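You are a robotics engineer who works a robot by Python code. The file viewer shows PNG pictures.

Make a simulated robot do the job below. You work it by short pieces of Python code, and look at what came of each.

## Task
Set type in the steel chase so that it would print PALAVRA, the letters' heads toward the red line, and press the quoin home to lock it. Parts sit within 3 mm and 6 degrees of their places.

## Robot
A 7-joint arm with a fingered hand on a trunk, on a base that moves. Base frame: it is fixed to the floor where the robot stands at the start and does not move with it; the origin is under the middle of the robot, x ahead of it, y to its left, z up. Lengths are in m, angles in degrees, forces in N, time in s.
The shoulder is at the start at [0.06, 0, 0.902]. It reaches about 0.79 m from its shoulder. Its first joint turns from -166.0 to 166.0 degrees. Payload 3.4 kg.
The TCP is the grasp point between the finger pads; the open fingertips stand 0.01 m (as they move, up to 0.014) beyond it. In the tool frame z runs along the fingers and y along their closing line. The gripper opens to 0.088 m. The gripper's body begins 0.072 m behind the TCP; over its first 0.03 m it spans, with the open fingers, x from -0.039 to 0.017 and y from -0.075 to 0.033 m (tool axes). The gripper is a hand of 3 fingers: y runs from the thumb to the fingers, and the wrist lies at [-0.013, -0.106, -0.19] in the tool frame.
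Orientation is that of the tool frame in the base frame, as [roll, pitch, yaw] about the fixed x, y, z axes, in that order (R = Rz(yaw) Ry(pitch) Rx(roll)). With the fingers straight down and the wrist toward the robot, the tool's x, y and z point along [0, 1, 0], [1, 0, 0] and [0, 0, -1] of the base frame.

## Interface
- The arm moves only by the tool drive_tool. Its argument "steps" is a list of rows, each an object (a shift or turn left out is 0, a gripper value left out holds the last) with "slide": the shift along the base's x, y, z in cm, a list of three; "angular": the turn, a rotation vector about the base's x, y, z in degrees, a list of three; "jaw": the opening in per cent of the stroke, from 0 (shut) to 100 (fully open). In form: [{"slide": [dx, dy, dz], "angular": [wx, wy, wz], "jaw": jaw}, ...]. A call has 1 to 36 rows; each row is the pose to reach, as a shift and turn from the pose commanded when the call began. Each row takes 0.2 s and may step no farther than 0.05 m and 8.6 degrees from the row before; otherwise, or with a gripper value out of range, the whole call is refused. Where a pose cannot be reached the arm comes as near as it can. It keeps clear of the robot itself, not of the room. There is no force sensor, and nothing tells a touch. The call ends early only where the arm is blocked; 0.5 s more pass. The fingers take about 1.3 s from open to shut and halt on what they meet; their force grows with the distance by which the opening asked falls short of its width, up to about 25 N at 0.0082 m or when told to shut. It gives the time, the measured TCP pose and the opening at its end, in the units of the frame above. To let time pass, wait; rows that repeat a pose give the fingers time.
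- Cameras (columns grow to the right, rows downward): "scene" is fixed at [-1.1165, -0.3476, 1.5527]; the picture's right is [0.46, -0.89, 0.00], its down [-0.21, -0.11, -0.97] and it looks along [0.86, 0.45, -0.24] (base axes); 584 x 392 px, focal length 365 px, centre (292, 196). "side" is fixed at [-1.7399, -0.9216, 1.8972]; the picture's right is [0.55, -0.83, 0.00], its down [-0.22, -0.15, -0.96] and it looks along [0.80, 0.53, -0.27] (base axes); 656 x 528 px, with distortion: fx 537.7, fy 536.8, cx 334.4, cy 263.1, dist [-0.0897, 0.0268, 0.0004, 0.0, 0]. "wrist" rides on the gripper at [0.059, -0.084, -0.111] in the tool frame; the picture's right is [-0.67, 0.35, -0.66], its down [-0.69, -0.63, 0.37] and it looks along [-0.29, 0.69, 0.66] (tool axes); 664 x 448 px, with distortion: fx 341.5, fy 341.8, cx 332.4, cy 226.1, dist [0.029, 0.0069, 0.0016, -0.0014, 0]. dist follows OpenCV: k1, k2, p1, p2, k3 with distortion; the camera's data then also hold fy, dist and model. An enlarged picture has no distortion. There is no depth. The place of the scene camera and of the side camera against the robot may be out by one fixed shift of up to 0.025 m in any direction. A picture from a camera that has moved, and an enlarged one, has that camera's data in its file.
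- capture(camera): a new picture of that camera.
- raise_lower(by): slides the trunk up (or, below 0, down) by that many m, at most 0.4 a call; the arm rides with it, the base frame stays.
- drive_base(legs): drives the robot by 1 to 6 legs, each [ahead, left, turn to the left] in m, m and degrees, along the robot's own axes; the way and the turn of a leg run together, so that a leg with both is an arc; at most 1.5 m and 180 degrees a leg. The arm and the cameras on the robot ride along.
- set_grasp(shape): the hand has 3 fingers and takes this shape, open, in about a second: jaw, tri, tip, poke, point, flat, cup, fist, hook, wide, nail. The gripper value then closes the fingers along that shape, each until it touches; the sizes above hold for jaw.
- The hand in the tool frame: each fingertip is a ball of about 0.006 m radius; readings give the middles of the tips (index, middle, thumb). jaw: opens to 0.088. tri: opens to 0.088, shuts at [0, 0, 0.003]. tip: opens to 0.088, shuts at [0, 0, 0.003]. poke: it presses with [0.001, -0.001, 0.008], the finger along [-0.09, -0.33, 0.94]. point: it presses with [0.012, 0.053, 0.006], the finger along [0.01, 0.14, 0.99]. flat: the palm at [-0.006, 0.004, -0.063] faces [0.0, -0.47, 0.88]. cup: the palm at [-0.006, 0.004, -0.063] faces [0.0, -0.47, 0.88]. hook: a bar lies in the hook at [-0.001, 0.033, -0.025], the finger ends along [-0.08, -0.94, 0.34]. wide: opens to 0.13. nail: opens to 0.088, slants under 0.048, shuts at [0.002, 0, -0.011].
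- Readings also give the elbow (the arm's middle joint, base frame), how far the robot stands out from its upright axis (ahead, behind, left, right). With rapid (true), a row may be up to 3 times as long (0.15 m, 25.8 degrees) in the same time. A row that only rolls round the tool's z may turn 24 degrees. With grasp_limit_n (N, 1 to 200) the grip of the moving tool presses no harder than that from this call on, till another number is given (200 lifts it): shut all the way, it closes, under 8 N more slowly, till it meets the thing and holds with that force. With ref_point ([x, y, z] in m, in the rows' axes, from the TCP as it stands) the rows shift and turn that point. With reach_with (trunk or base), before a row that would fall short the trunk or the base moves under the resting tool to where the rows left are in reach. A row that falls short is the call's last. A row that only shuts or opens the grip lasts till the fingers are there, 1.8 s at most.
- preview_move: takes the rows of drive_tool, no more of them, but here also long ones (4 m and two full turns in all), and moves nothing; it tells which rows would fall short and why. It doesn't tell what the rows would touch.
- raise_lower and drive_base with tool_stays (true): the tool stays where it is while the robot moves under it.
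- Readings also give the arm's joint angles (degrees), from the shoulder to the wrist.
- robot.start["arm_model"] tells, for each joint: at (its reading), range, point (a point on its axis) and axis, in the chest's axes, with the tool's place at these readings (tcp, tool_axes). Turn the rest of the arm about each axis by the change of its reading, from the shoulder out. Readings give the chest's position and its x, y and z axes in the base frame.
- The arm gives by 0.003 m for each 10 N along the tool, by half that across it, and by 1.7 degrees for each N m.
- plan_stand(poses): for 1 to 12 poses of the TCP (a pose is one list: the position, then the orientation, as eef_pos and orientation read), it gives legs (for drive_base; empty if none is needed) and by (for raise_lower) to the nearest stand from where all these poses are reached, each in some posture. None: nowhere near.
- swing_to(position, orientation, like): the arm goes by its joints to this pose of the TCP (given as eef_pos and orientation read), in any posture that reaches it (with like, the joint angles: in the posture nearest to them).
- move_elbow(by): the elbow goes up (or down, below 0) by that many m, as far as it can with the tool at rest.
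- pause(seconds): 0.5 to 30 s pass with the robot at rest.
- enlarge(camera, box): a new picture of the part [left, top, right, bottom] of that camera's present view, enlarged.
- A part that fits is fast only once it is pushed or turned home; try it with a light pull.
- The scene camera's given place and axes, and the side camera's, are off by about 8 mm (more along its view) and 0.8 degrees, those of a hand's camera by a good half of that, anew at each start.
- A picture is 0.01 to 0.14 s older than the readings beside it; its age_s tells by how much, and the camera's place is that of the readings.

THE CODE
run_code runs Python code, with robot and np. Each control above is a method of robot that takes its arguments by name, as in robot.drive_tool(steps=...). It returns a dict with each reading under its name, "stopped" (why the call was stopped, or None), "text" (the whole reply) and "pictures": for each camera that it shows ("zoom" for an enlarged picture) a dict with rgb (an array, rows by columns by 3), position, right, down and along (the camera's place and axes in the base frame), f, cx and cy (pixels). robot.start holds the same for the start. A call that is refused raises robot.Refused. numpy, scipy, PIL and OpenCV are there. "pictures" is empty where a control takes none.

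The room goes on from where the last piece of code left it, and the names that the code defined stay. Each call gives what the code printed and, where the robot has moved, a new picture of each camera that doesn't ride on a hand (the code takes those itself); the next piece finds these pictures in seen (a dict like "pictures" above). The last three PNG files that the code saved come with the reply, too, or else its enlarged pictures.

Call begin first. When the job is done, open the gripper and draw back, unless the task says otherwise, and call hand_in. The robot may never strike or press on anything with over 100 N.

Request:
begin()

```text
The code runs in /workdir/runs/start0.
time: 0.0
eef_pos: [0.3713, 0.2786, 1.0201]
orientation: [179.9, 0.0, 90.0]
grip_width: 0.0874
shape: jaw
fingertips: [[0.0045, 0.0491, 0.0021], [-0.0092, 0.0504, 0.0026], [0.0001, -0.05, 0.0001]]
joint angles: [-46.5, -1.4, 5.5, 89.0, -30.0, 70.3, 56.6]
elbow: [0.0757, 0.0215, 1.1626]
trunk travel left (down, up): [-0.375, 0.215]
robot x, y, heading: [0.0021, 0.0026, -0.1]
stands out: [0.436, 0.245, 0.356, 0.236]
chest position: [-0.0009, 0.0016, 0.9025]
chest axes: [[1.0, 0.0, 0.0006], [0.0, 1.0, -0.0009], [-0.0006, 0.0009, 1.0]]
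at 0 s; pictures: scene, side
```

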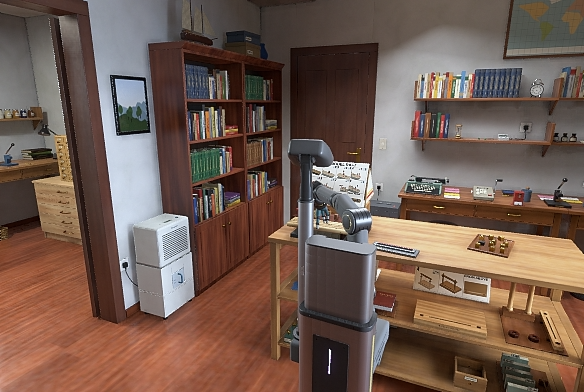

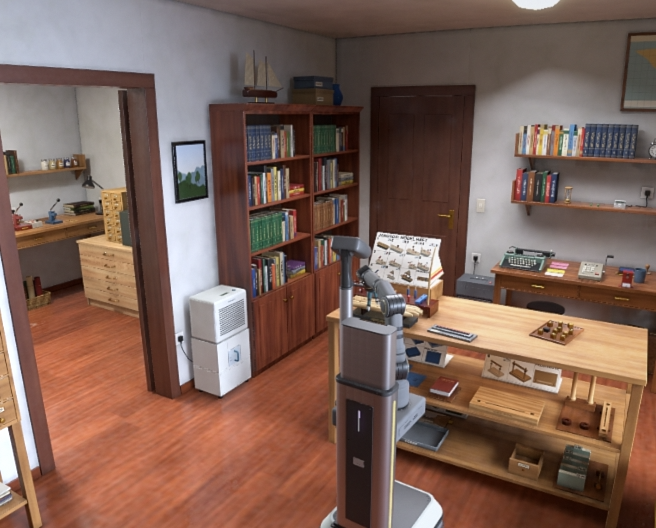

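```python
from PIL import Image
import json
print({k:v for k,v in robot.start.items() if k not in('pictures','text')})
def save(p,name,s=1):
    im=Image.fromarray(p['rgb'])
    if s!=1: im=im.resize((int(im.width*s),int(im.height*s)),Image.LANCZOS)
    im.save(name)
r=robot.enlarge(camera='side',box=[330,220,620,400]); save(r['pictures']['zoom'],'a.png')
r=robot.enlarge(camera='scene',box=[330,200,470,290]); save(r['pictures']['zoom'],'b.png')
r=robot.capture(camera='wrist'); save(r['pictures']['wrist'],'c.png')
print(r['text']); print({k:v for k,v in r['pictures']['wrist'].items() if k!='rgb'})
```

```text
{'stopped': None, 'time': 0.0, 'eef_pos': [0.3713, 0.2786, 1.0201], 'orientation': [179.9, 0.0, 90.0], 'grip_width': 0.0874, 'shape': 'jaw', 'fingertips': [[0.0045, 0.0491, 0.0021], [-0.0092, 0.0504, 0.0026], [0.0001, -0.05, 0.0001]], 'joint angles': [-46.5, -1.4, 5.5, 89.0, -30.0, 70.3, 56.6], 'elbow': [0.0757, 0.0215, 1.1626], 'trunk travel left (down, up)': [-0.375, 0.215], 'robot x, y, heading': [0.0021, 0.0026, -0.1], 'stands out': [0.436, 0.245, 0.356, 0.236], 'chest position': [-0.0009, 0.0016, 0.9025], 'chest axes': [[1.0, 0.0, 0.0006], [0.0, 1.0, -0.0009], [-0.0006, 0.0009, 1.0]], 'arm_model': {'at': [-46.47, -1.43, 5.45, 89.02, -30.02, 70.28, 56.63], 'range': [[-164.0, 164.0], [-84.0, 118.0], [-147.0, 147.0], [2.0, 147.0], [-164.0, 164.0], [-115.0, 115.0], [-172.0, 172.0]], 'point': [[0.0604, -0.0007, -0.1532], [0.0605, -0.0008, 0.0003], [0.0592, -0.0023, 0.0784], [0.0773, 0.0212, 0.2615], [0.1376, 0.0982, 0.2999], [0.2678, 0.2644, 0.3088], [0.3098, 0.2644, 0.2529]], 'axis': [[-0.0006, 0.0009, -1.0], [-0.725, 0.6888, 0.0011], [-0.0166, -0.019, 0.9997], [-0.7871, 0.6168, -0.0013], [0.6162, 0.7865, 0.0423], [-0.668, 0.5503, -0.501], [0.6007, 0.0013, -0.7995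]], 'slides': [False, False, False, False, False, False, False], 'tcp': [0.3734, 0.2773, 0.1189], 'tool_axes': [[-0.0006, 1.0, 0.0011], [1.0, 0.0006, -0.0014], [-0.0014, 0.0011, -1.0]]}}
taken
{'position': array([0.2888, 0.3387, 1.1304]), 'right': array([ 0.3499, -0.6691,  0.6556]), 'down': array([-0.6286, -0.6866, -0.3652]), 'along': array([ 0.6945, -0.2844, -0.6609]), 'f': 341.5, 'cx': 332.4, 'cy': 226.1, 'fy': 341.8, 'dist': array([ 0.029 ,  0.0069,  0.0016, -0.0014,  0.    ]), 'model': 'radial', 'age_s': 0.017}
at 0 s; pictures: a.png, b.png, c.png
```

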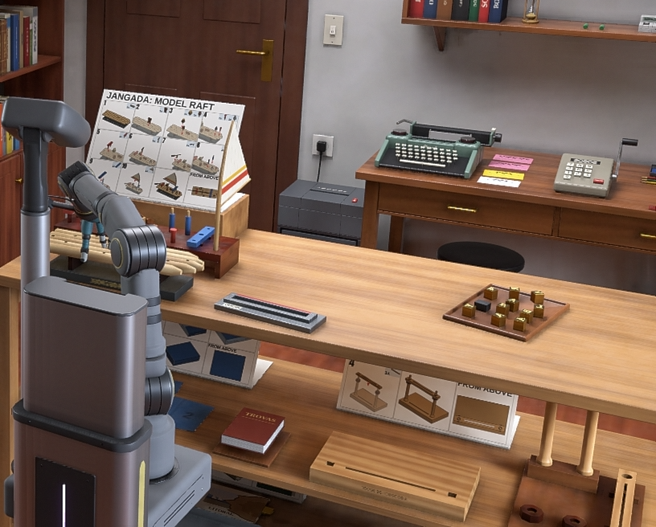

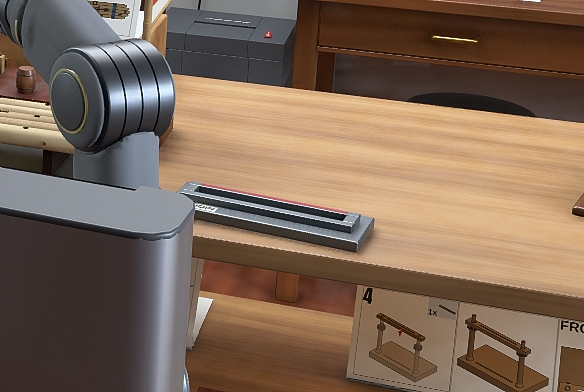

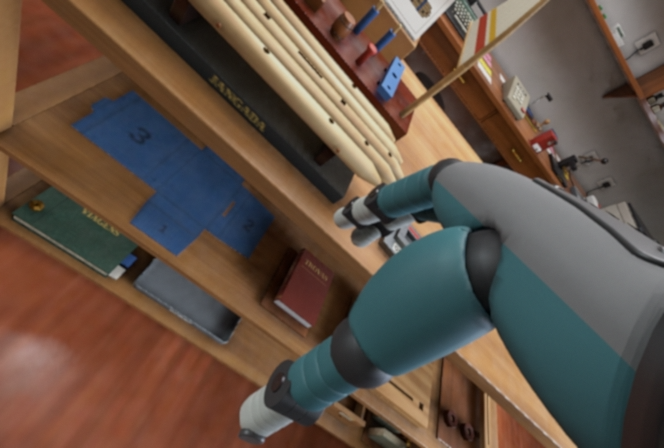

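```python
r=robot.enlarge(camera='side',box=[520,310,600,355]); save(r['pictures']['zoom'],'a.png'); zs1=r['pictures']['zoom']
r=robot.enlarge(camera='scene',box=[460,222,524,268]); save(r['pictures']['zoom'],'b.png'); zc1=r['pictures']['zoom']
r=robot.enlarge(camera='side',box=[415,310,495,355]); save(r['pictures']['zoom'],'c.png'); zs2=r['pictures']['zoom']
for z in (zs1,zc1,zs2): print({k:v for k,v in z.items() if k!='rgb'},z['rgb'].shape)
for k,z in robot.start['pictures'].items(): print(k,{k:v for k,v in z.items() if k!='rgb'})
```

```text
{'position': array([-1.7399, -0.9216,  1.8972]), 'right': array([ 0.553 , -0.8332,  0.    ]), 'down': array([-0.2214, -0.147 , -0.964 ]), 'along': array([ 0.8032,  0.5331, -0.2658]), 'f': 4186.7, 'cx': -1461.3, 'cy': -287.9, 'age_s': 0.123} (527, 656, 3)
{'position': array([-1.1165, -0.3476,  1.5527]), 'right': array([ 0.4637, -0.886 ,  0.    ]), 'down': array([-0.2126, -0.1113, -0.9708]), 'along': array([ 0.8601,  0.4501, -0.24  ]), 'f': 3113.4, 'cx': -1412.3, 'cy': -221.6, 'age_s': 0.095} (392, 584, 3)
{'position': array([-1.7399, -0.9216,  1.8972]), 'right': array([ 0.553 , -0.8332,  0.    ]), 'down': array([-0.2214, -0.147 , -0.964 ]), 'along': array([ 0.8032,  0.5331, -0.2658]), 'f': 4328.6, 'cx': -650.6, 'cy': -300.4, 'age_s': 0.123} (527, 656, 3)
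scene {'position': array([-1.1165, -0.3476,  1.5527]), 'right': array([ 0.4637, -0.886 ,  0.    ]), 'down': array([-0.2126, -0.1113, -0.9708]), 'along': array([ 0.8601,  0.4501, -0.24  ]), 'f': 365.3, 'cx': 292.0, 'cy': 196.0, 'age_s': 0.095}
wrist {'position': array([0.2888, 0.3387, 1.1304]), 'right': array([ 0.3499, -0.6691,  0.6556]), 'down': array([-0.6286, -0.6866, -0.3652]), 'along': array([ 0.6945, -0.2844, -0.6609]), 'f': 341.5, 'cx': 332.4, 'cy': 226.1, 'fy': 341.8, 'dist': array([ 0.029 ,  0.0069,  0.0016, -0.0014,  0.    ]), 'model': 'radial', 'age_s': 0.017}
side {'position': array([-1.7399, -0.9216,  1.8972]), 'right': array([ 0.553 , -0.8332,  0.    ]), 'down': array([-0.2214, -0.147 , -0.964 ]), 'along': array([ 0.8032,  0.5331, -0.2658]), 'f': 537.7, 'cx': 334.4, 'cy': 263.1, 'fy': 536.8, 'dist': array([-0.0897,  0.0268,  0.0004,  0.    ,  0.    ]), 'model': 'radial', 'age_s': 0.123}
at 0 s; pictures: a.png, b.png, c.png
```

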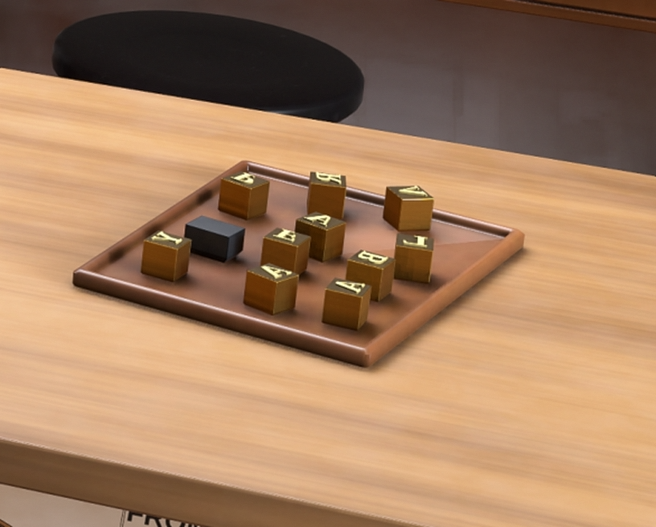

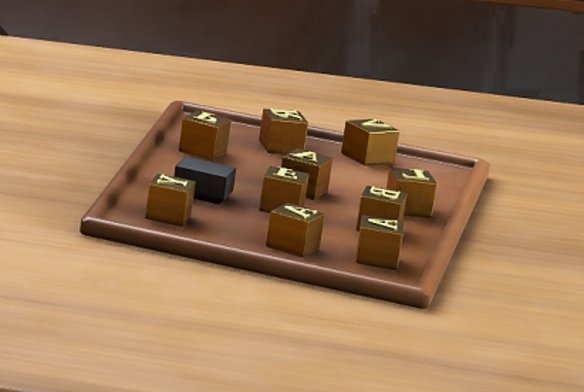

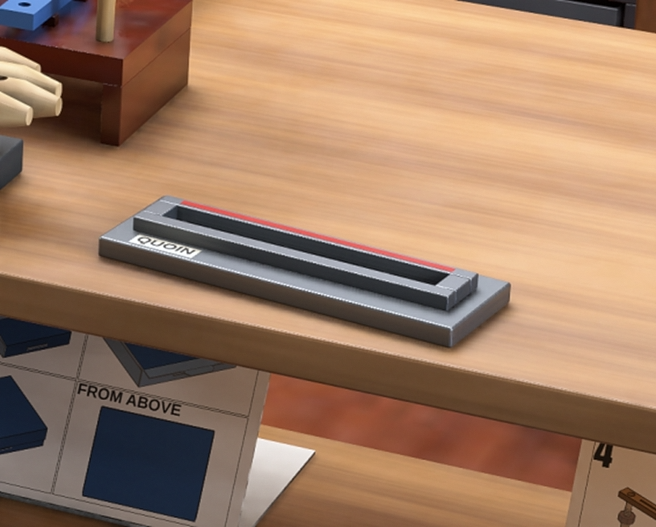

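```python
import cv2
def ray(p,u,v):
    if 'dist' in p and p.get('dist') is not None:
        K=np.array([[p['f'],0,p['cx']],[0,p.get('fy',p['f']),p['cy']],[0,0,1]])
        x,y=cv2.undistortPoints(np.array([[[u,v]]],float),K,np.array(p['dist'],float))[0,0]
    else:
        x=(u-p['cx'])/p['f']; y=(v-p['cy'])/p['f']
    d=np.array(p['along'])+x*np.array(p['right'])+y*np.array(p['down'])
    return np.array(p['position'],float), d/np.linalg.norm(d)
def tri(rays):
    A=np.zeros((3,3));b=np.zeros(3)
    for o,d in rays:
        M=np.eye(3)-np.outer(d,d);A+=M;b+=M@o
    x=np.linalg.solve(A,b)
    return x,[float(np.linalg.norm(np.cross(x-o,d))) for o,d in rays]
def onz(p,u,v,z):
    o,d=ray(p,u,v); return o+d*(z-o[2])/d[2]
def proj(p,X):
    X=np.atleast_2d(X)-np.array(p['position'])
    c=np.stack([X@p['right'],X@p['down'],X@p['along']],1)
    K=np.array([[p['f'],0,p['cx']],[0,p.get('fy',p['f']),p['cy']],[0,0,1]])
    d=np.array(p['dist'],float) if p.get('dist') is not None else np.zeros(5)
    return cv2.projectPoints(c,np.zeros(3),np.zeros(3),K,d)[0][:,0]
np.set_printoptions(precision=4,suppress=True)
for a,b in [((76,272),(83,222)),((368,353),(426,293)),((522,232),(489,161)),((245,162),(177,102)),((409,191),(372,124)),((166,237),(171,179))]:
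    print(tri([ray(zs1,*a),ray(zc1,*b)]))
for z in (0.75,0.8,0.85):
    print(z,[onz(zs2,*q,z) for q in [(99,238),(451,329),(510,283),(165,197)]])
r=robot.enlarge(camera='scene',box=[365,232,429,272]); save(r['pictures']['zoom'],'b.png'); zc2=r['pictures']['zoom']
```

```text
(array([ 1.0429, -0.3301,  0.7745]), [0.0019108311822703021, 0.0019108311822705914])
(array([ 0.9999, -0.5242,  0.7791]), [0.002106908364207218, 0.0021069083642074166])
(array([ 1.273 , -0.5722,  0.781 ]), [0.0030589542214150135, 0.0030589542214149845])
(array([ 1.3198, -0.3797,  0.7762]), [0.003677997726450329, 0.003677997726450487])
(array([ 1.2597, -0.4993,  0.7998]), [0.003131114226691593, 0.003131114226692056])
(array([ 1.0759, -0.3786,  0.8009]), [0.0029471368748181367, 0.0029471368748182273])
0.75 [array([0.852 , 0.1805, 0.75  ]), array([ 0.8365, -0.0748,  0.75  ]), array([ 0.9319, -0.0812,  0.75  ]), array([0.9469, 0.1727, 0.75  ])]
0.8 [array([0.739 , 0.1324, 0.8   ]), array([ 0.7242, -0.1117,  0.8   ]), array([ 0.8154, -0.1179,  0.8   ]), array([0.8298, 0.125 , 0.8   ])]
0.85 [array([0.6261, 0.0844, 0.85  ]), array([ 0.6119, -0.1486,  0.85  ]), array([ 0.699 , -0.1545,  0.85  ]), array([0.7127, 0.0773, 0.85  ])]
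at 0 s; pictures: b.png
```

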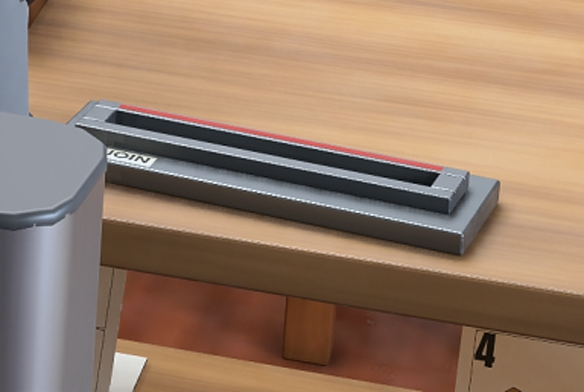

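```python
for a,b in [((451,329),(463,233)),((510,283),(500,181)),((448,295),(449,194)),((478,273),(468,172)),((181,201),(120,105))]:
    print(tri([ray(zs2,*a),ray(zc2,*b)]))
S=robot.start['pictures']
for z in (0.76,0.77):
    print([onz(S['side'],*q,z) for q in [(327,316),(646,378),(647,330),(470,347)]])
    print([onz(S['scene'],*q,z) for q in [(269,237),(583,287),(400,259)]])
    print([onz(zs2,*q,z) for q in [(0,275),(655,421)]])
r=robot.enlarge(camera='side',box=[300,330,656,528]); save(r['pictures']['zoom'],'b.png')
```

```text
(array([ 0.7776, -0.0939,  0.7792]), [0.0027664016460034542, 0.002766401646003471])
(array([ 0.8719, -0.0998,  0.7784]), [0.002519197243812526, 0.002519197243812526])
(array([ 0.8078, -0.0803,  0.7891]), [0.003266517483674692, 0.0032665174836747812])
(array([ 0.8564, -0.0832,  0.7869]), [0.002348757766130509, 0.002348757766130739])
(array([0.8728, 0.1312, 0.7848]), [0.003255321642573261, 0.0032553216425736872])
[array([0.6984, 0.7488, 0.76  ]), array([ 0.8379, -0.9172,  0.76  ]), array([ 1.4899, -0.8779,  0.76  ]), array([ 0.7351, -0.1095,  0.76  ])]
[array([0.7168, 0.7732, 0.76  ]), array([ 0.8191, -0.8139,  0.76  ]), array([ 0.7523, -0.0189,  0.76  ])]
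[array([0.7337, 0.1994, 0.76  ]), array([ 0.7483, -0.2355,  0.76  ])]
[array([0.6769, 0.7341, 0.77  ]), array([ 0.8153, -0.9172,  0.77  ]), array([ 1.4615, -0.8783,  0.77  ]), array([ 0.7134, -0.1167,  0.77  ])]
[array([0.6937, 0.7591, 0.77  ]), array([ 0.7947, -0.808 ,  0.77  ]), array([ 0.7288, -0.023 ,  0.77  ])]
[array([0.7119, 0.1895, 0.77  ]), array([ 0.7264, -0.2415,  0.77  ])]
at 0 s; pictures: b.png
```

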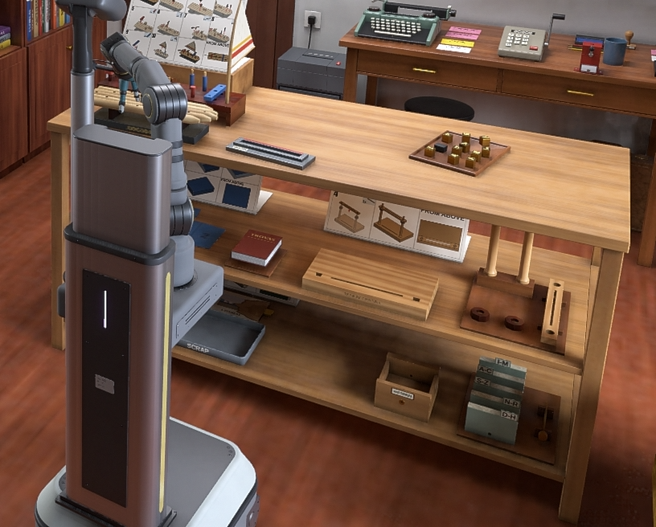

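```python
r=robot.drive_base(legs=[[0,-0.3,0],[0.3,0,0]])
print(r['text'])
r=robot.capture(camera='wrist'); save(r['pictures']['wrist'],'c.png')
r=robot.enlarge(camera='side',box=[380,330,656,528]); save(r['pictures']['zoom'],'b.png'); zb=r['pictures']['zoom']
```

```text
time: 3.8
eef_pos: [0.669, -0.0192, 1.0205]
orientation: [179.9, 0.1, 90.1]
grip_width: 0.0875
shape: jaw
fingertips: [[0.0045, 0.0491, 0.0021], [-0.0092, 0.0504, 0.0026], [0.0001, -0.05, 0.0001]]
joint angles: [-46.5, -1.4, 5.5, 89.0, -30.1, 70.3, 56.6]
elbow: [0.3752, -0.2772, 1.1626]
trunk travel left (down, up): [-0.375, 0.215]
robot x, y, heading: [0.2953, -0.2992, 0.4]
stands out: [0.436, 0.253, 0.356, 0.247]
chest position: [0.2971, -0.2984, 0.9021]
chest axes: [[1.0, 0.0015, 0.0009], [-0.0015, 1.0, -0.0009], [-0.0009, 0.0009, 1.0]]
at 4 s; pictures: scene, side, c.png, b.png
```

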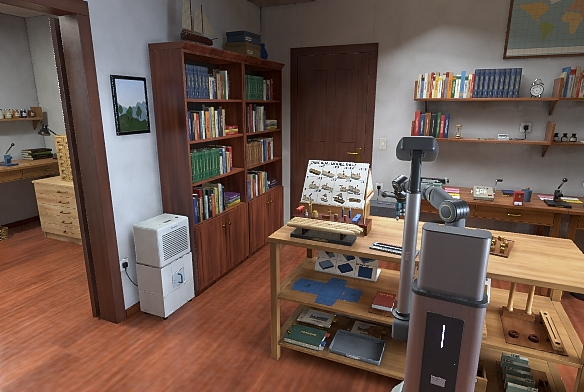

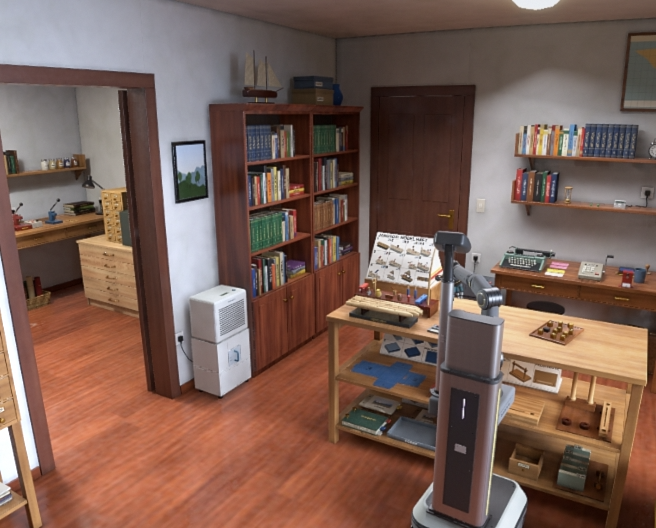

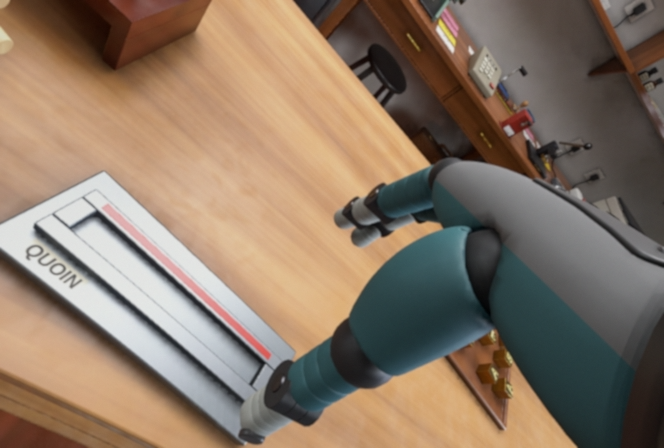

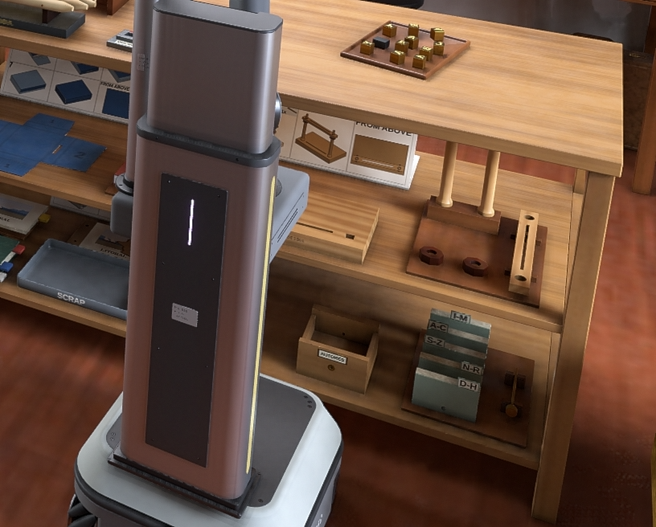

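```python
from scipy.spatial.transform import Rotation as Rot
from scipy.optimize import least_squares
AM=robot.start['arm_model']
AT=np.array(AM['at']);RNG=np.array(AM['range']);PT=np.array(AM['point']);AX=np.array(AM['axis']);AX/=np.linalg.norm(AX,axis=1)[:,None]
T0=np.array(AM['tcp']);R0=np.array(AM['tool_axes']).T
def fk(q,full=False):
    R=np.eye(3);t=np.zeros(3);pts=[]
    for i in range(7):
        Ri=Rot.from_rotvec(AX[i]*np.radians(q[i]-AT[i])).as_matrix()
        pts.append(R@PT[i]+t)
        t=R@(PT[i]-Ri@PT[i])+t;R=R@Ri
    if full: return R@T0+t,R@R0,pts
    return R@T0+t,R@R0
def rpy2R(o): return Rot.from_euler('xyz',o,degrees=True).as_matrix()
def R2rpy(R): return Rot.from_matrix(R).as_euler('xyz',degrees=True)
st=robot.pause(seconds=0.5)
print(fk(st['joint angles'])[0]+st['chest position'],st['eef_pos'])
def onplane(p,u,v,n,c):
    o,d=ray(p,u,v); n=np.array(n,float); return o+d*(c-o@n)/(d@n)
for q in [(341,445),(333,420),(268,525),(77,475),(318,397)]:
    print(q,[onz(zb,*q,z) for z in (0.22,0.26,0.30)])
print('leg foot',onz(zb,540,518,0.0),onz(zb,556,519,0.0),onz(S['side'],331,442,0))
print('shelf',[onz(zb,530,452,z) for z in (0.12,0.15,0.18)])
for P in ([1.28,-0.4,0.79],[1.26,-0.5,0.79],[0.84,0.0,0.79]):
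    print(robot.plan_stand(poses=[P+[180,0,90]])['text'])
```

```text
[ 0.6702 -0.021   1.0211] [0.6692, -0.0192, 1.0203]
(341, 445) [array([ 0.404 , -0.5431,  0.22  ]), array([ 0.3529, -0.5521,  0.26  ]), array([ 0.3018, -0.5612,  0.3   ])]
(333, 420) [array([ 0.4684, -0.5113,  0.22  ]), array([ 0.4158, -0.5211,  0.26  ]), array([ 0.3631, -0.5309,  0.3   ])]
(268, 525) [array([ 0.1223, -0.4862,  0.22  ]), array([ 0.0779, -0.4966,  0.26  ]), array([ 0.0334, -0.5069,  0.3   ])]
(77, 475) [array([ 0.0444, -0.1467,  0.22  ]), array([ 0.0019, -0.1651,  0.26  ]), array([-0.0407, -0.1836,  0.3   ])]
(318, 397) [array([ 0.5223, -0.4671,  0.22  ]), array([ 0.4684, -0.478 ,  0.26  ]), array([ 0.4144, -0.4888,  0.3   ])]
leg foot [ 0.6933 -0.8878 -0.    ] [ 0.7084 -0.9154  0.    ] [0.5915 0.6504 0.    ]
shelf [array([ 0.7264, -0.8504,  0.12  ]), array([ 0.6847, -0.8516,  0.15  ]), array([ 0.6431, -0.8528,  0.18  ])]
legs: None
by: None
legs: None
by: None
legs: [[0.0, 0.075, 0.0]]
by: 0.0
at 4 s; pictures: scene, side
```

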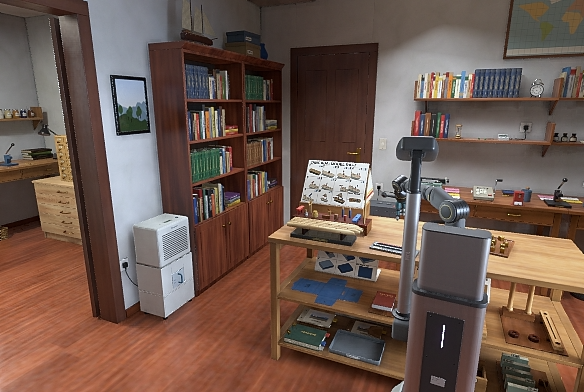

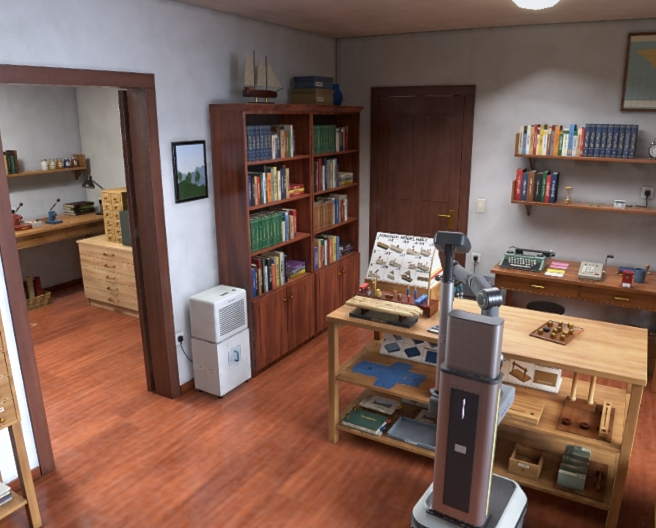

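```python
w=robot.capture(camera='wrist')['pictures']['wrist']
print(tri([ray(w,104,171),ray(zs2,165,197)]))
print(tri([ray(w,104,206),ray(zs2,181,202)]))
print(tri([ray(w,104,206),ray(zc2,120,106)]))
print(tri([ray(w,269,359),ray(zs2,455,270)]))
print(tri([ray(w,269,359),ray(zc2,443,168)]))
print(tri([ray(w,503,429),ray(zs1,368,356)]))
print(tri([ray(w,503,429),ray(zc1,426,296)]))
```

```text
(array([0.751 , 0.1054, 0.8323]), [0.01157257815867605, 0.01157257815867596])
(array([0.7232, 0.0824, 0.8427]), [0.01103602764644157, 0.011036027646441552])
(array([0.7165, 0.0929, 0.8476]), [0.0011709259098817428, 0.00117092590988175])
(array([ 0.7151, -0.1056,  0.8361]), [0.010248809413499526, 0.010248809413499382])
(array([ 0.7029, -0.09  ,  0.8486]), [3.798936601200086e-05, 3.798936601219311e-05])
(array([ 0.8737, -0.5409,  0.8202]), [0.00612427940992246, 0.006124279409922197])
(array([ 0.8578, -0.5119,  0.8305]), [0.0007746675059596995, 0.0007746675059595594])
at 4 s; pictures: none, as the robot has not moved
```

```python
print([onz(w,*q,0.815) for q in [(0,372),(140,441)]])
print([onz(S['side'],*q,0.815) for q in [(327,316),(646,378),(647,330)]],[onz(S['scene'],*q,0.82) for q in [(269,237),(583,287)]])
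ST={'r':st}
def upd(r):
    ST['r']=r
    if r.get('stopped'): print('STOPPED',r['stopped'])
    return r
def cur():
    r=ST['r']; return np.array(r['eef_pos']),rpy2R(r['orientation'])
def Rdown(yaw,tilt=0):
    # yaw: heading of the tool's y (thumb->fingers); tilt: lean of the fingers toward the heading
    return Rot.from_euler('z',yaw,degrees=True).as_matrix()@Rot.from_euler('y',-tilt,degrees=True).as_matrix()@np.array([[0,1,0],[1,0,0],[0,0,-1.]]).T
def rows_to(dp,dw,jaw=None,step=0.04,astep=7.5):
    n=int(max(1,np.ceil(np.linalg.norm(dp)/step),np.ceil(np.linalg.norm(dw)/astep)))
    rows=[]
    for i in range(1,n+1):
        row={'slide':[float(x) for x in dp*100*i/n],'angular':[float(x) for x in dw*i/n]}
        if jaw is not None: row['jaw']=float(jaw)
        rows.append(row)
    return rows
def delta(P,R):
    p,Rc=cur()
    dp=np.array(P,float)-p if P is not None else np.zeros(3)
    dw=Rot.from_matrix(R@Rc.T).as_rotvec(degrees=True) if R is not None else np.zeros(3)
    return dp,dw
def goto(P=None,R=None,jaw=None,step=0.04,astep=7.5,**kw):
    dp,dw=delta(P,R)
    rows=rows_to(dp,dw,jaw,step,astep)
    r=upd(robot.drive_tool(steps=rows,**kw))
    dp,dw=delta(P,R)
    if np.linalg.norm(dp)>0.003 or np.linalg.norm(dw)>1.5: print('off by',dp,dw,r['text'][:300])
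    return r
def prev(P,R):
    dp,dw=delta(P,R)
    return robot.preview_move(steps=rows_to(dp,dw))['text']
def shot(name=None,s=1):
    r=robot.capture(camera='wrist'); p=r['pictures']['wrist']; p['tcp']=cur()
    if name: save(p,name,s)
    return p
def zoom(box,name=None,cam='wrist'):
    p=robot.enlarge(camera=cam,box=[int(round(b)) for b in box])['pictures']['zoom']; p['tcp']=cur()
    if name: save(p,name)
    return p
r=upd(robot.raise_lower(by=0.1)); print(r['text'])
print(prev([0.62,-0.08,1.0],Rdown(0)))
r=goto([0.64,-0.09,1.0],Rdown(0)); print(r['text'])
w1=shot('a.png',1.5)
```

```text
[array([0.6092, 0.0532, 0.815 ]), array([ 0.6145, -0.0455,  0.815 ])]
[array([0.5805, 0.668 , 0.815 ]), array([ 0.7133, -0.9174,  0.815 ]), array([ 1.3336, -0.88  ,  0.815 ])] [array([0.578 , 0.6884, 0.82  ]), array([ 0.6726, -0.7786,  0.82  ])]
time: 6.0
eef_pos: [0.6704, -0.0188, 1.1189]
orientation: [179.9, 0.1, 90.1]
grip_width: 0.0875
shape: jaw
fingertips: [[0.0045, 0.0491, 0.0021], [-0.0092, 0.0504, 0.0026], [0.0001, -0.05, 0.0001]]
joint angles: [-46.7, -1.3, 5.2, 88.6, -30.0, 70.6, 56.4]
elbow: [0.3737, -0.2754, 1.2608]
trunk travel left (down, up): [-0.475, 0.115]
robot x, y, heading: [0.2951, -0.2991, 0.4]
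stands out: [0.436, 0.252, 0.356, 0.247]
chest position: [0.2974, -0.2978, 0.9983]
chest axes: [[1.0, 0.0015, 0.0006], [-0.0015, 1.0, -0.0009], [-0.0006, 0.0009, 1.0]]
every row is in reach
fingertips at the last pose, as now bent (base frame): [[0.669, -0.076, 1.0], [0.67, -0.09, 0.999], [0.57, -0.081, 1.001]]
time: 8.2
eef_pos: [0.6377, -0.0894, 1.0016]
orientation: [179.9, 0.1, 90.1]
grip_width: 0.0875
shape: jaw
fingertips: [[0.0045, 0.0491, 0.0021], [-0.0092, 0.0504, 0.0026], [0.0001, -0.05, 0.0001]]
joint angles: [-43.2, -16.8, 4.2, 125.3, -33.7, 49.9, 64.7]
elbow: [0.3271, -0.3269, 1.2563]
joints allow a turn about the tool's z of: [130.0, -180.0]
trunk travel left (down, up): [-0.475, 0.115]
robot x, y, heading: [0.2951, -0.2991, 0.4]
stands out: [0.405, 0.252, 0.287, 0.247]
chest position: [0.2973, -0.298, 0.9982]
chest axes: [[1.0, 0.0015, 0.0007], [-0.0015, 1.0, -0.0007], [-0.0007, 0.0007, 1.0]]
at 8 s; pictures: scene, side, a.png
```

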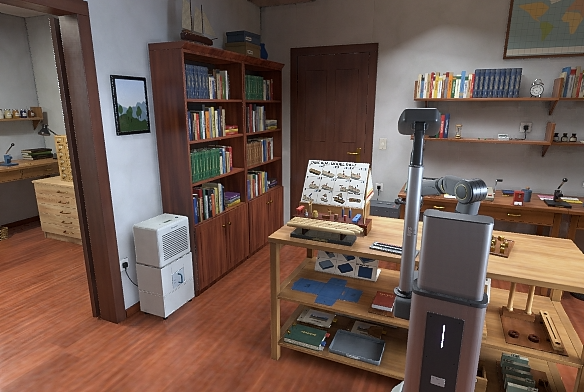

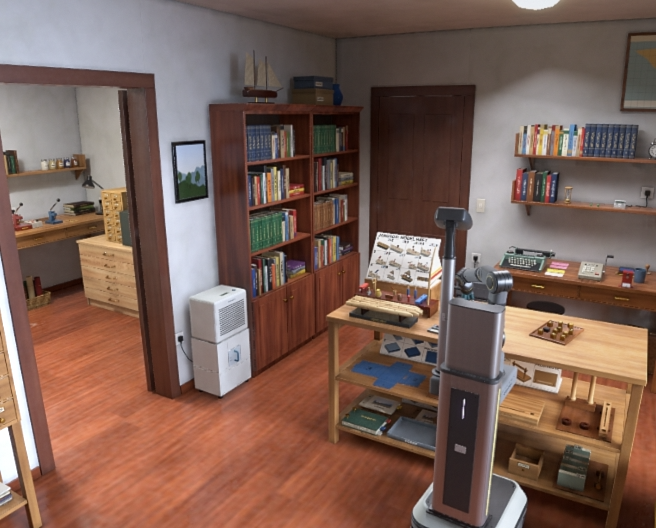

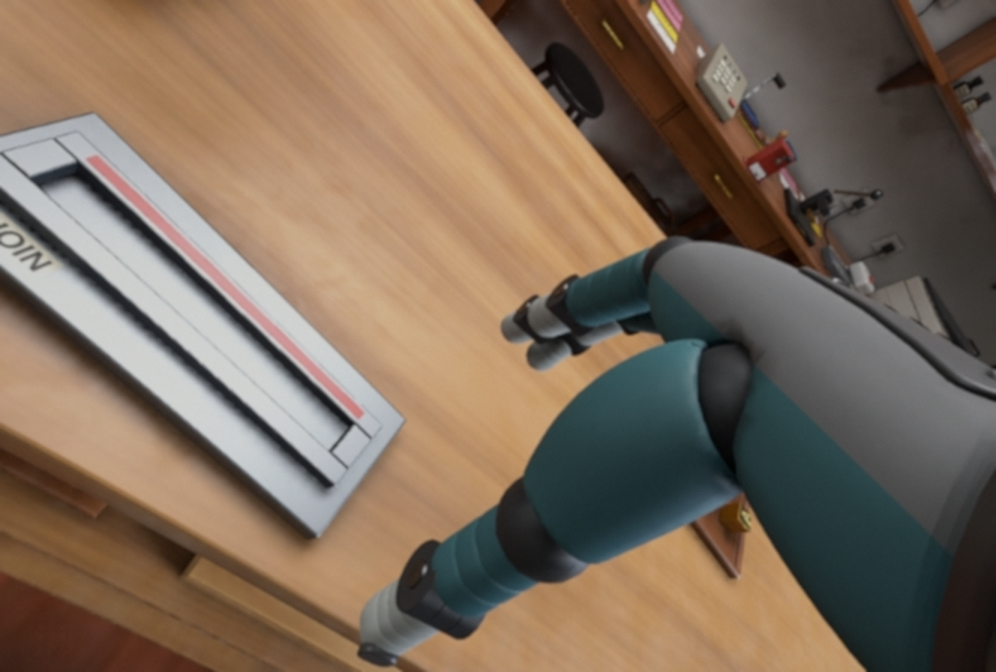

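```python
print(prev([0.88,-0.56,1.03],Rdown(0)))
r=goto([0.88,-0.56,1.03],Rdown(0)); print(r['text'])
w2=shot('a.png',1.5)
```

```text
every row is in reach
fingertips at the last pose, as now bent (base frame): [[0.931, -0.557, 1.028], [0.932, -0.571, 1.027], [0.832, -0.562, 1.029]]
time: 11.7
eef_pos: [0.8822, -0.5599, 1.0301]
orientation: [-179.6, -0.2, 90.0]
grip_width: 0.0875
shape: jaw
fingertips: [[0.0045, 0.0491, 0.0021], [-0.0092, 0.0504, 0.0026], [0.0001, -0.05, 0.0001]]
joint angles: [10.5, 47.1, -51.4, 49.6, 62.7, 71.0, -50.5]
elbow: [0.5555, -0.3628, 1.1626]
joints allow a turn about the tool's z of: [80.0, -20.0]
trunk travel left (down, up): [-0.475, 0.115]
robot x, y, heading: [0.2951, -0.2991, 0.4]
stands out: [0.648, 0.252, 0.249, 0.325]
chest position: [0.2977, -0.3, 1.0019]
chest axes: [[1.0, 0.0015, 0.0], [-0.0015, 1.0, -0.0001], [0.0, 0.0001, 1.0]]
at 12 s; pictures: scene, side, a.png
```

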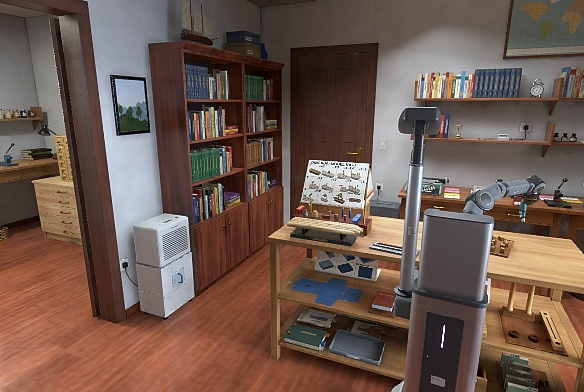

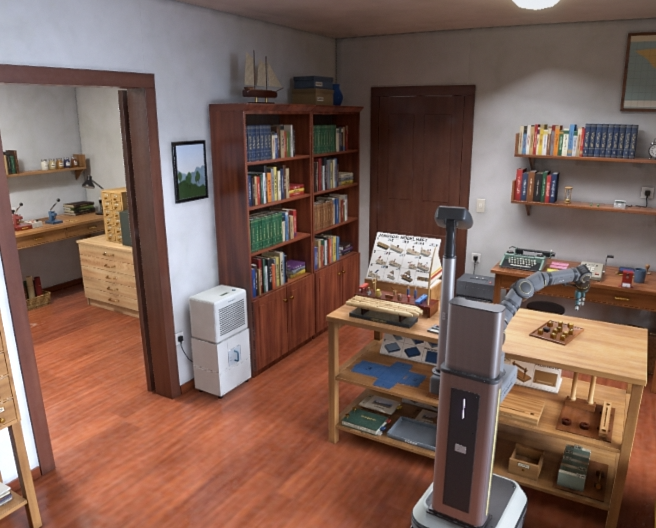

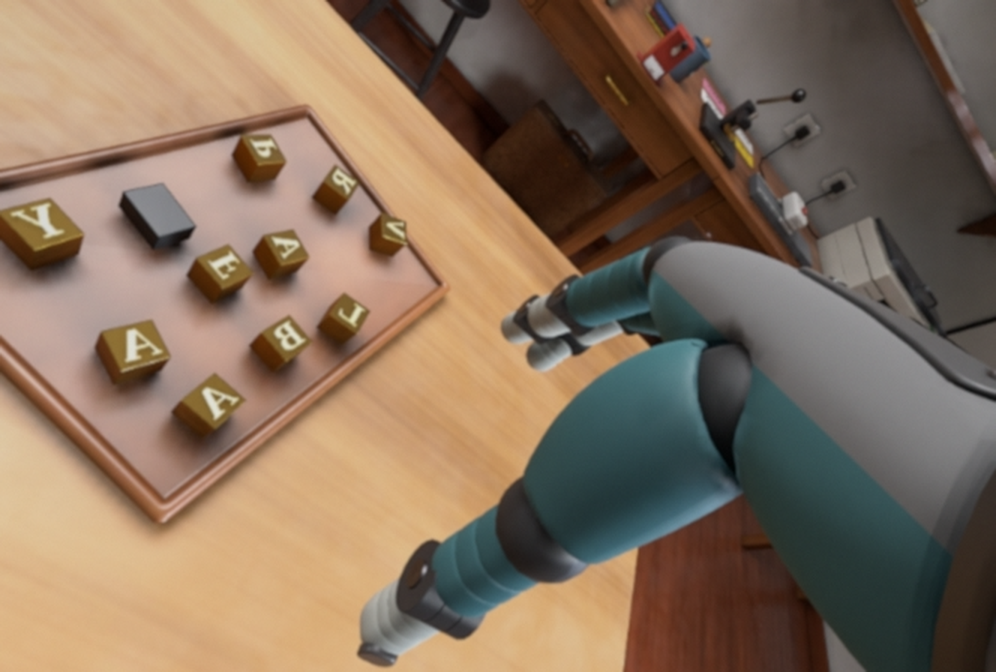

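```python
from PIL import ImageDraw
def rect(p,cx,cy,z,hx,hy,res,name=None,grid=0.02,yaw=0,label=True):
    # top view: up = +x, left = +y
    H=int(2*hx/res);W=int(2*hy/res)
    jj,ii=np.meshgrid(np.arange(W),np.arange(H))
    a=hx-(ii+.5)*res;b=hy-(jj+.5)*res
    c,s=np.cos(np.radians(yaw)),np.sin(np.radians(yaw))
    X=np.stack([cx+c*a-s*b,cy+s*a+c*b,np.full(a.shape,z)],-1).reshape(-1,3)
    D=X-np.array(p['position']); zc=D@p['along']; x=D@p['right']/zc; y=D@p['down']/zc
    if p.get('dist') is not None:
        k1,k2,p1,p2,k3=p['dist']; r2=x*x+y*y; f=1+k1*r2+k2*r2*r2+k3*r2**3
        x,y=x*f+2*p1*x*y+p2*(r2+2*x*x),y*f+p1*(r2+2*y*y)+2*p2*x*y
    u=(p['f']*x+p['cx']).reshape(H,W).astype(np.float32);v=(p.get('fy',p['f'])*y+p['cy']).reshape(H,W).astype(np.float32)
    im=cv2.remap(p['rgb'],u,v,cv2.INTER_CUBIC)
    if name:
        I=Image.fromarray(im);d=ImageDraw.Draw(I)
        if grid:
            ox,oy=(cx,cy) if yaw==0 else (0,0)
            for gx in np.arange(np.ceil((ox-hx)/grid),np.floor((ox+hx)/grid)+1)*grid:
                i=(ox+hx-gx)/res; d.line([(0,i),(8,i)],fill=(0,0,255)); d.text((10,i-5),'%.3f'%gx,fill=(0,0,255))
            for gy in np.arange(np.ceil((oy-hy)/grid),np.floor((oy+hy)/grid)+1)*grid:
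                j=(oy+hy-gy)/res; d.line([(j,0),(j,8)],fill=(0,0,255)); d.text((j-15,10),'%.3f'%gy,fill=(0,0,255))
        I.save(name)
    return im
z1=zoom([0,60,320,330],'a.png'); print(z1['rgb'].shape)
rect(z1,1.0,-0.44,0.85,0.16,0.14,0.0003,'b.png')
print(tri([ray(w2,162/1.5,520/1.5),ray(w1,735/1.5,576/1.5),ray(w,503,429)]))
```

```text
(447, 664, 3)
(array([ 0.8635, -0.5232,  0.8234]), [0.0014648604087689875, 0.00154990457495805, 0.0001385218496396083])
at 12 s; pictures: a.png, b.png
```

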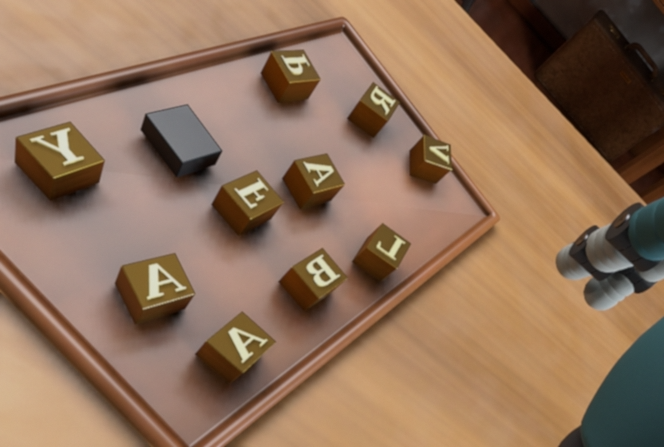

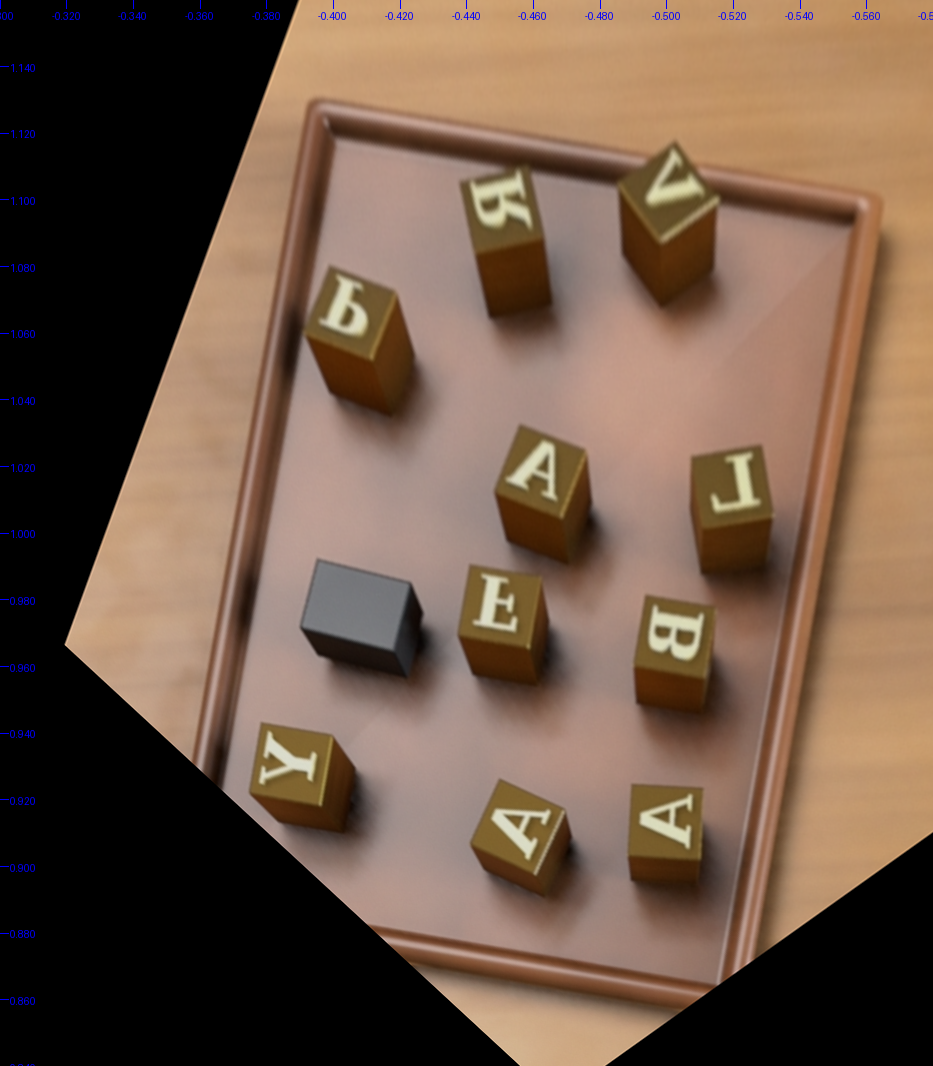

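```python
for x in (1.0,1.03,1.05,1.07,1.09,1.1):
    print(x,robot.plan_stand(poses=[[x,-0.45,0.845,180,0,90]])['text'].replace('\n',' '))
print(prev([0.40,-0.78,1.05],Rdown(-90)))
r=goto([0.40,-0.78,1.05],Rdown(-90)); print(r['text'])
w3=shot('a.png',1.5)
```

```text
1.0 legs: [[0.075, -0.15, 0.0]] by: 0.0
1.03 legs: [[0.075, -0.15, 0.0]] by: 0.0
1.05 legs: [[0.075, -0.15, 0.0]] by: 0.0
1.07 legs: [[0.075, -0.15, 0.0]] by: 0.0
1.09 legs: None by: None
1.1 legs: None by: None
every row is in reach
fingertips at the last pose, as now bent (base frame): [[0.405, -0.831, 1.048], [0.391, -0.832, 1.047], [0.4, -0.732, 1.049]]
off by [-0.0002  0.0032  0.0006] [ 0.0997 -0.2002  0.1998] time: 15.1
eef_pos: [0.4002, -0.7832, 1.0494]
orientation: [179.9, 0.2, -0.2]
grip_width: 0.0875
shape: jaw
fingertips: [[0.0045, 0.0491, 0.0021], [-0.0092, 0.0504, 0.0026], [0.0001, -0.05, 0.0001]]
joint angles: [19.9, 29.9, -86.9, 92.0, 43.5, 51.7, -23.1]
elbow: [0.4692, -0.3768, 1.2261]
joints al
time: 15.1
eef_pos: [0.4002, -0.7832, 1.0494]
orientation: [179.9, 0.2, -0.2]
grip_width: 0.0875
shape: jaw
fingertips: [[0.0045, 0.0491, 0.0021], [-0.0092, 0.0504, 0.0026], [0.0001, -0.05, 0.0001]]
joint angles: [19.9, 29.9, -86.9, 92.0, 43.5, 51.7, -23.1]
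elbow: [0.4692, -0.3768, 1.2261]
joints allow a turn about the tool's z of: [100.0, -100.0]
trunk travel left (down, up): [-0.475, 0.115]
robot x, y, heading: [0.2951, -0.2991, 0.4]
stands out: [0.252, 0.252, 0.249, 0.549]
chest position: [0.2983, -0.2985, 1.0021]
chest axes: [[1.0, 0.0015, 0.0006], [-0.0015, 1.0, 0.0001], [-0.0006, -0.0001, 1.0]]
at 15 s; pictures: scene, side, a.png
```

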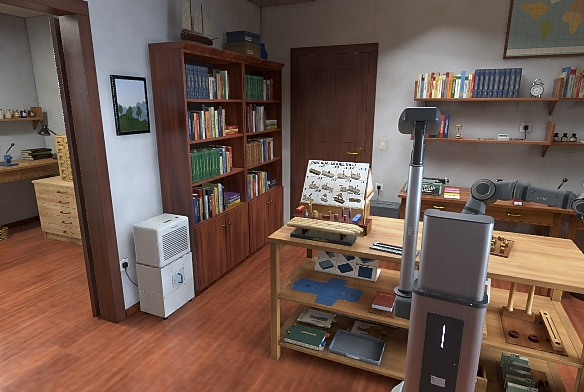

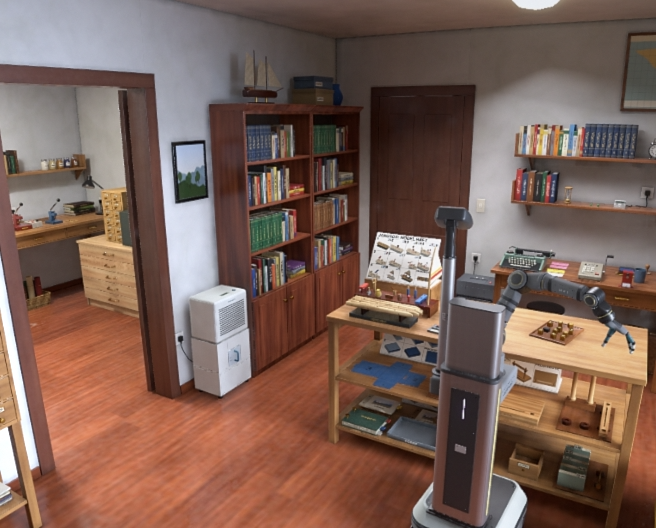

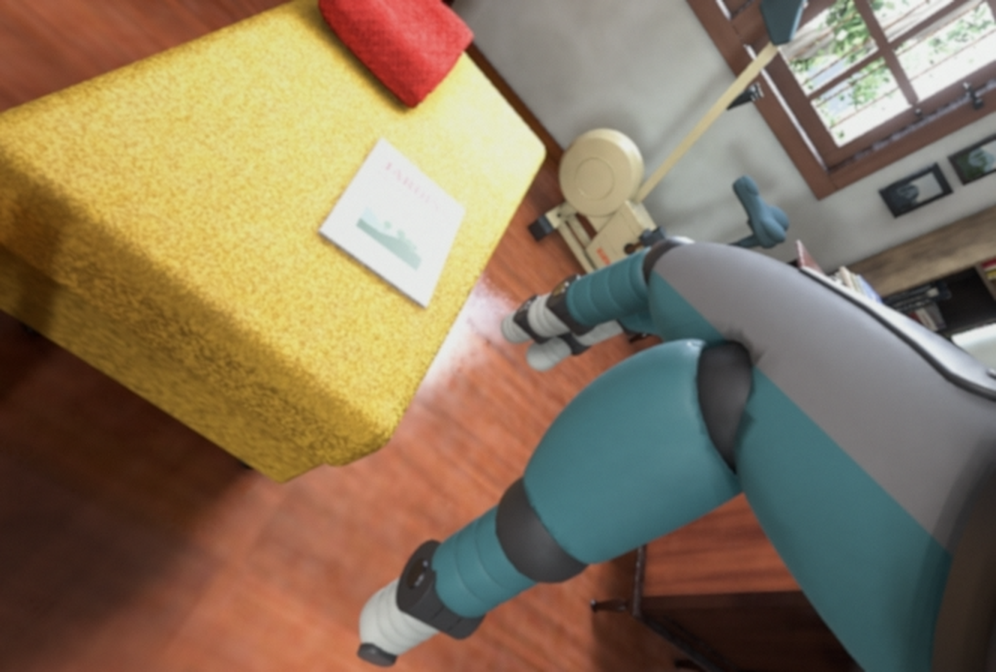

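```python
r=goto([0.75,-0.35,1.05],Rdown(0)); print(r['joint angles'])
r=upd(robot.drive_base(legs=[[0,-0.065,3.6],[0.062,0,0]])); print(r['text'])
print(prev([0.62,-0.3,1.05],Rdown(0)))
```

```text
off by [ 0.0033 -0.0006  0.0006] [-0.3    -0.2    -0.0005] time: 19.3
eef_pos: [0.7467, -0.3494, 1.0494]
orientation: [-179.8, -0.3, 90.0]
grip_width: 0.0875
shape: jaw
fingertips: [[0.0045, 0.0491, 0.0021], [-0.0092, 0.0504, 0.0026], [0.0001, -0.05, 0.0001]]
joint angles: [-75.7, 45.0, -119.3, 112.5, 67.7, 70.3, -54.9]
elbow: [0.4298, -0.1384, 1.197]
joint
[-75.7, 45.0, -119.3, 112.5, 67.7, 70.3, -54.9]
time: 20.9
eef_pos: [0.8123, -0.3819, 1.0502]
orientation: [179.7, -0.1, 93.8]
grip_width: 0.0875
shape: jaw
fingertips: [[0.0045, 0.0491, 0.0021], [-0.0092, 0.0504, 0.0026], [0.0001, -0.05, 0.0001]]
joint angles: [-76.0, 45.1, -119.5, 112.8, 68.0, 69.9, -55.1]
elbow: [0.4821, -0.1946, 1.1959]
trunk travel left (down, up): [-0.475, 0.115]
robot x, y, heading: [0.3607, -0.3614, 3.8]
stands out: [0.512, 0.273, 0.266, 0.272]
chest position: [0.3592, -0.3612, 1.0021]
chest axes: [[0.9977, 0.0671, 0.0013], [-0.0671, 0.9977, -0.0007], [-0.0014, 0.0006, 1.0]]
would fall short: row 5, 6 (row 5: joint 3 at its end (1 is at the shoulder); short by 0.024 m and 1.0 degrees; the last pose is in reach with the trunk moved by -0.05 m; with reach_with the robot looks for a place from which the rows are in reach)
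fingertips at the last pose, as now bent (base frame): [[0.67, -0.295, 1.047], [0.671, -0.309, 1.046], [0.571, -0.3, 1.049]]
at 21 s; pictures: scene, side
```

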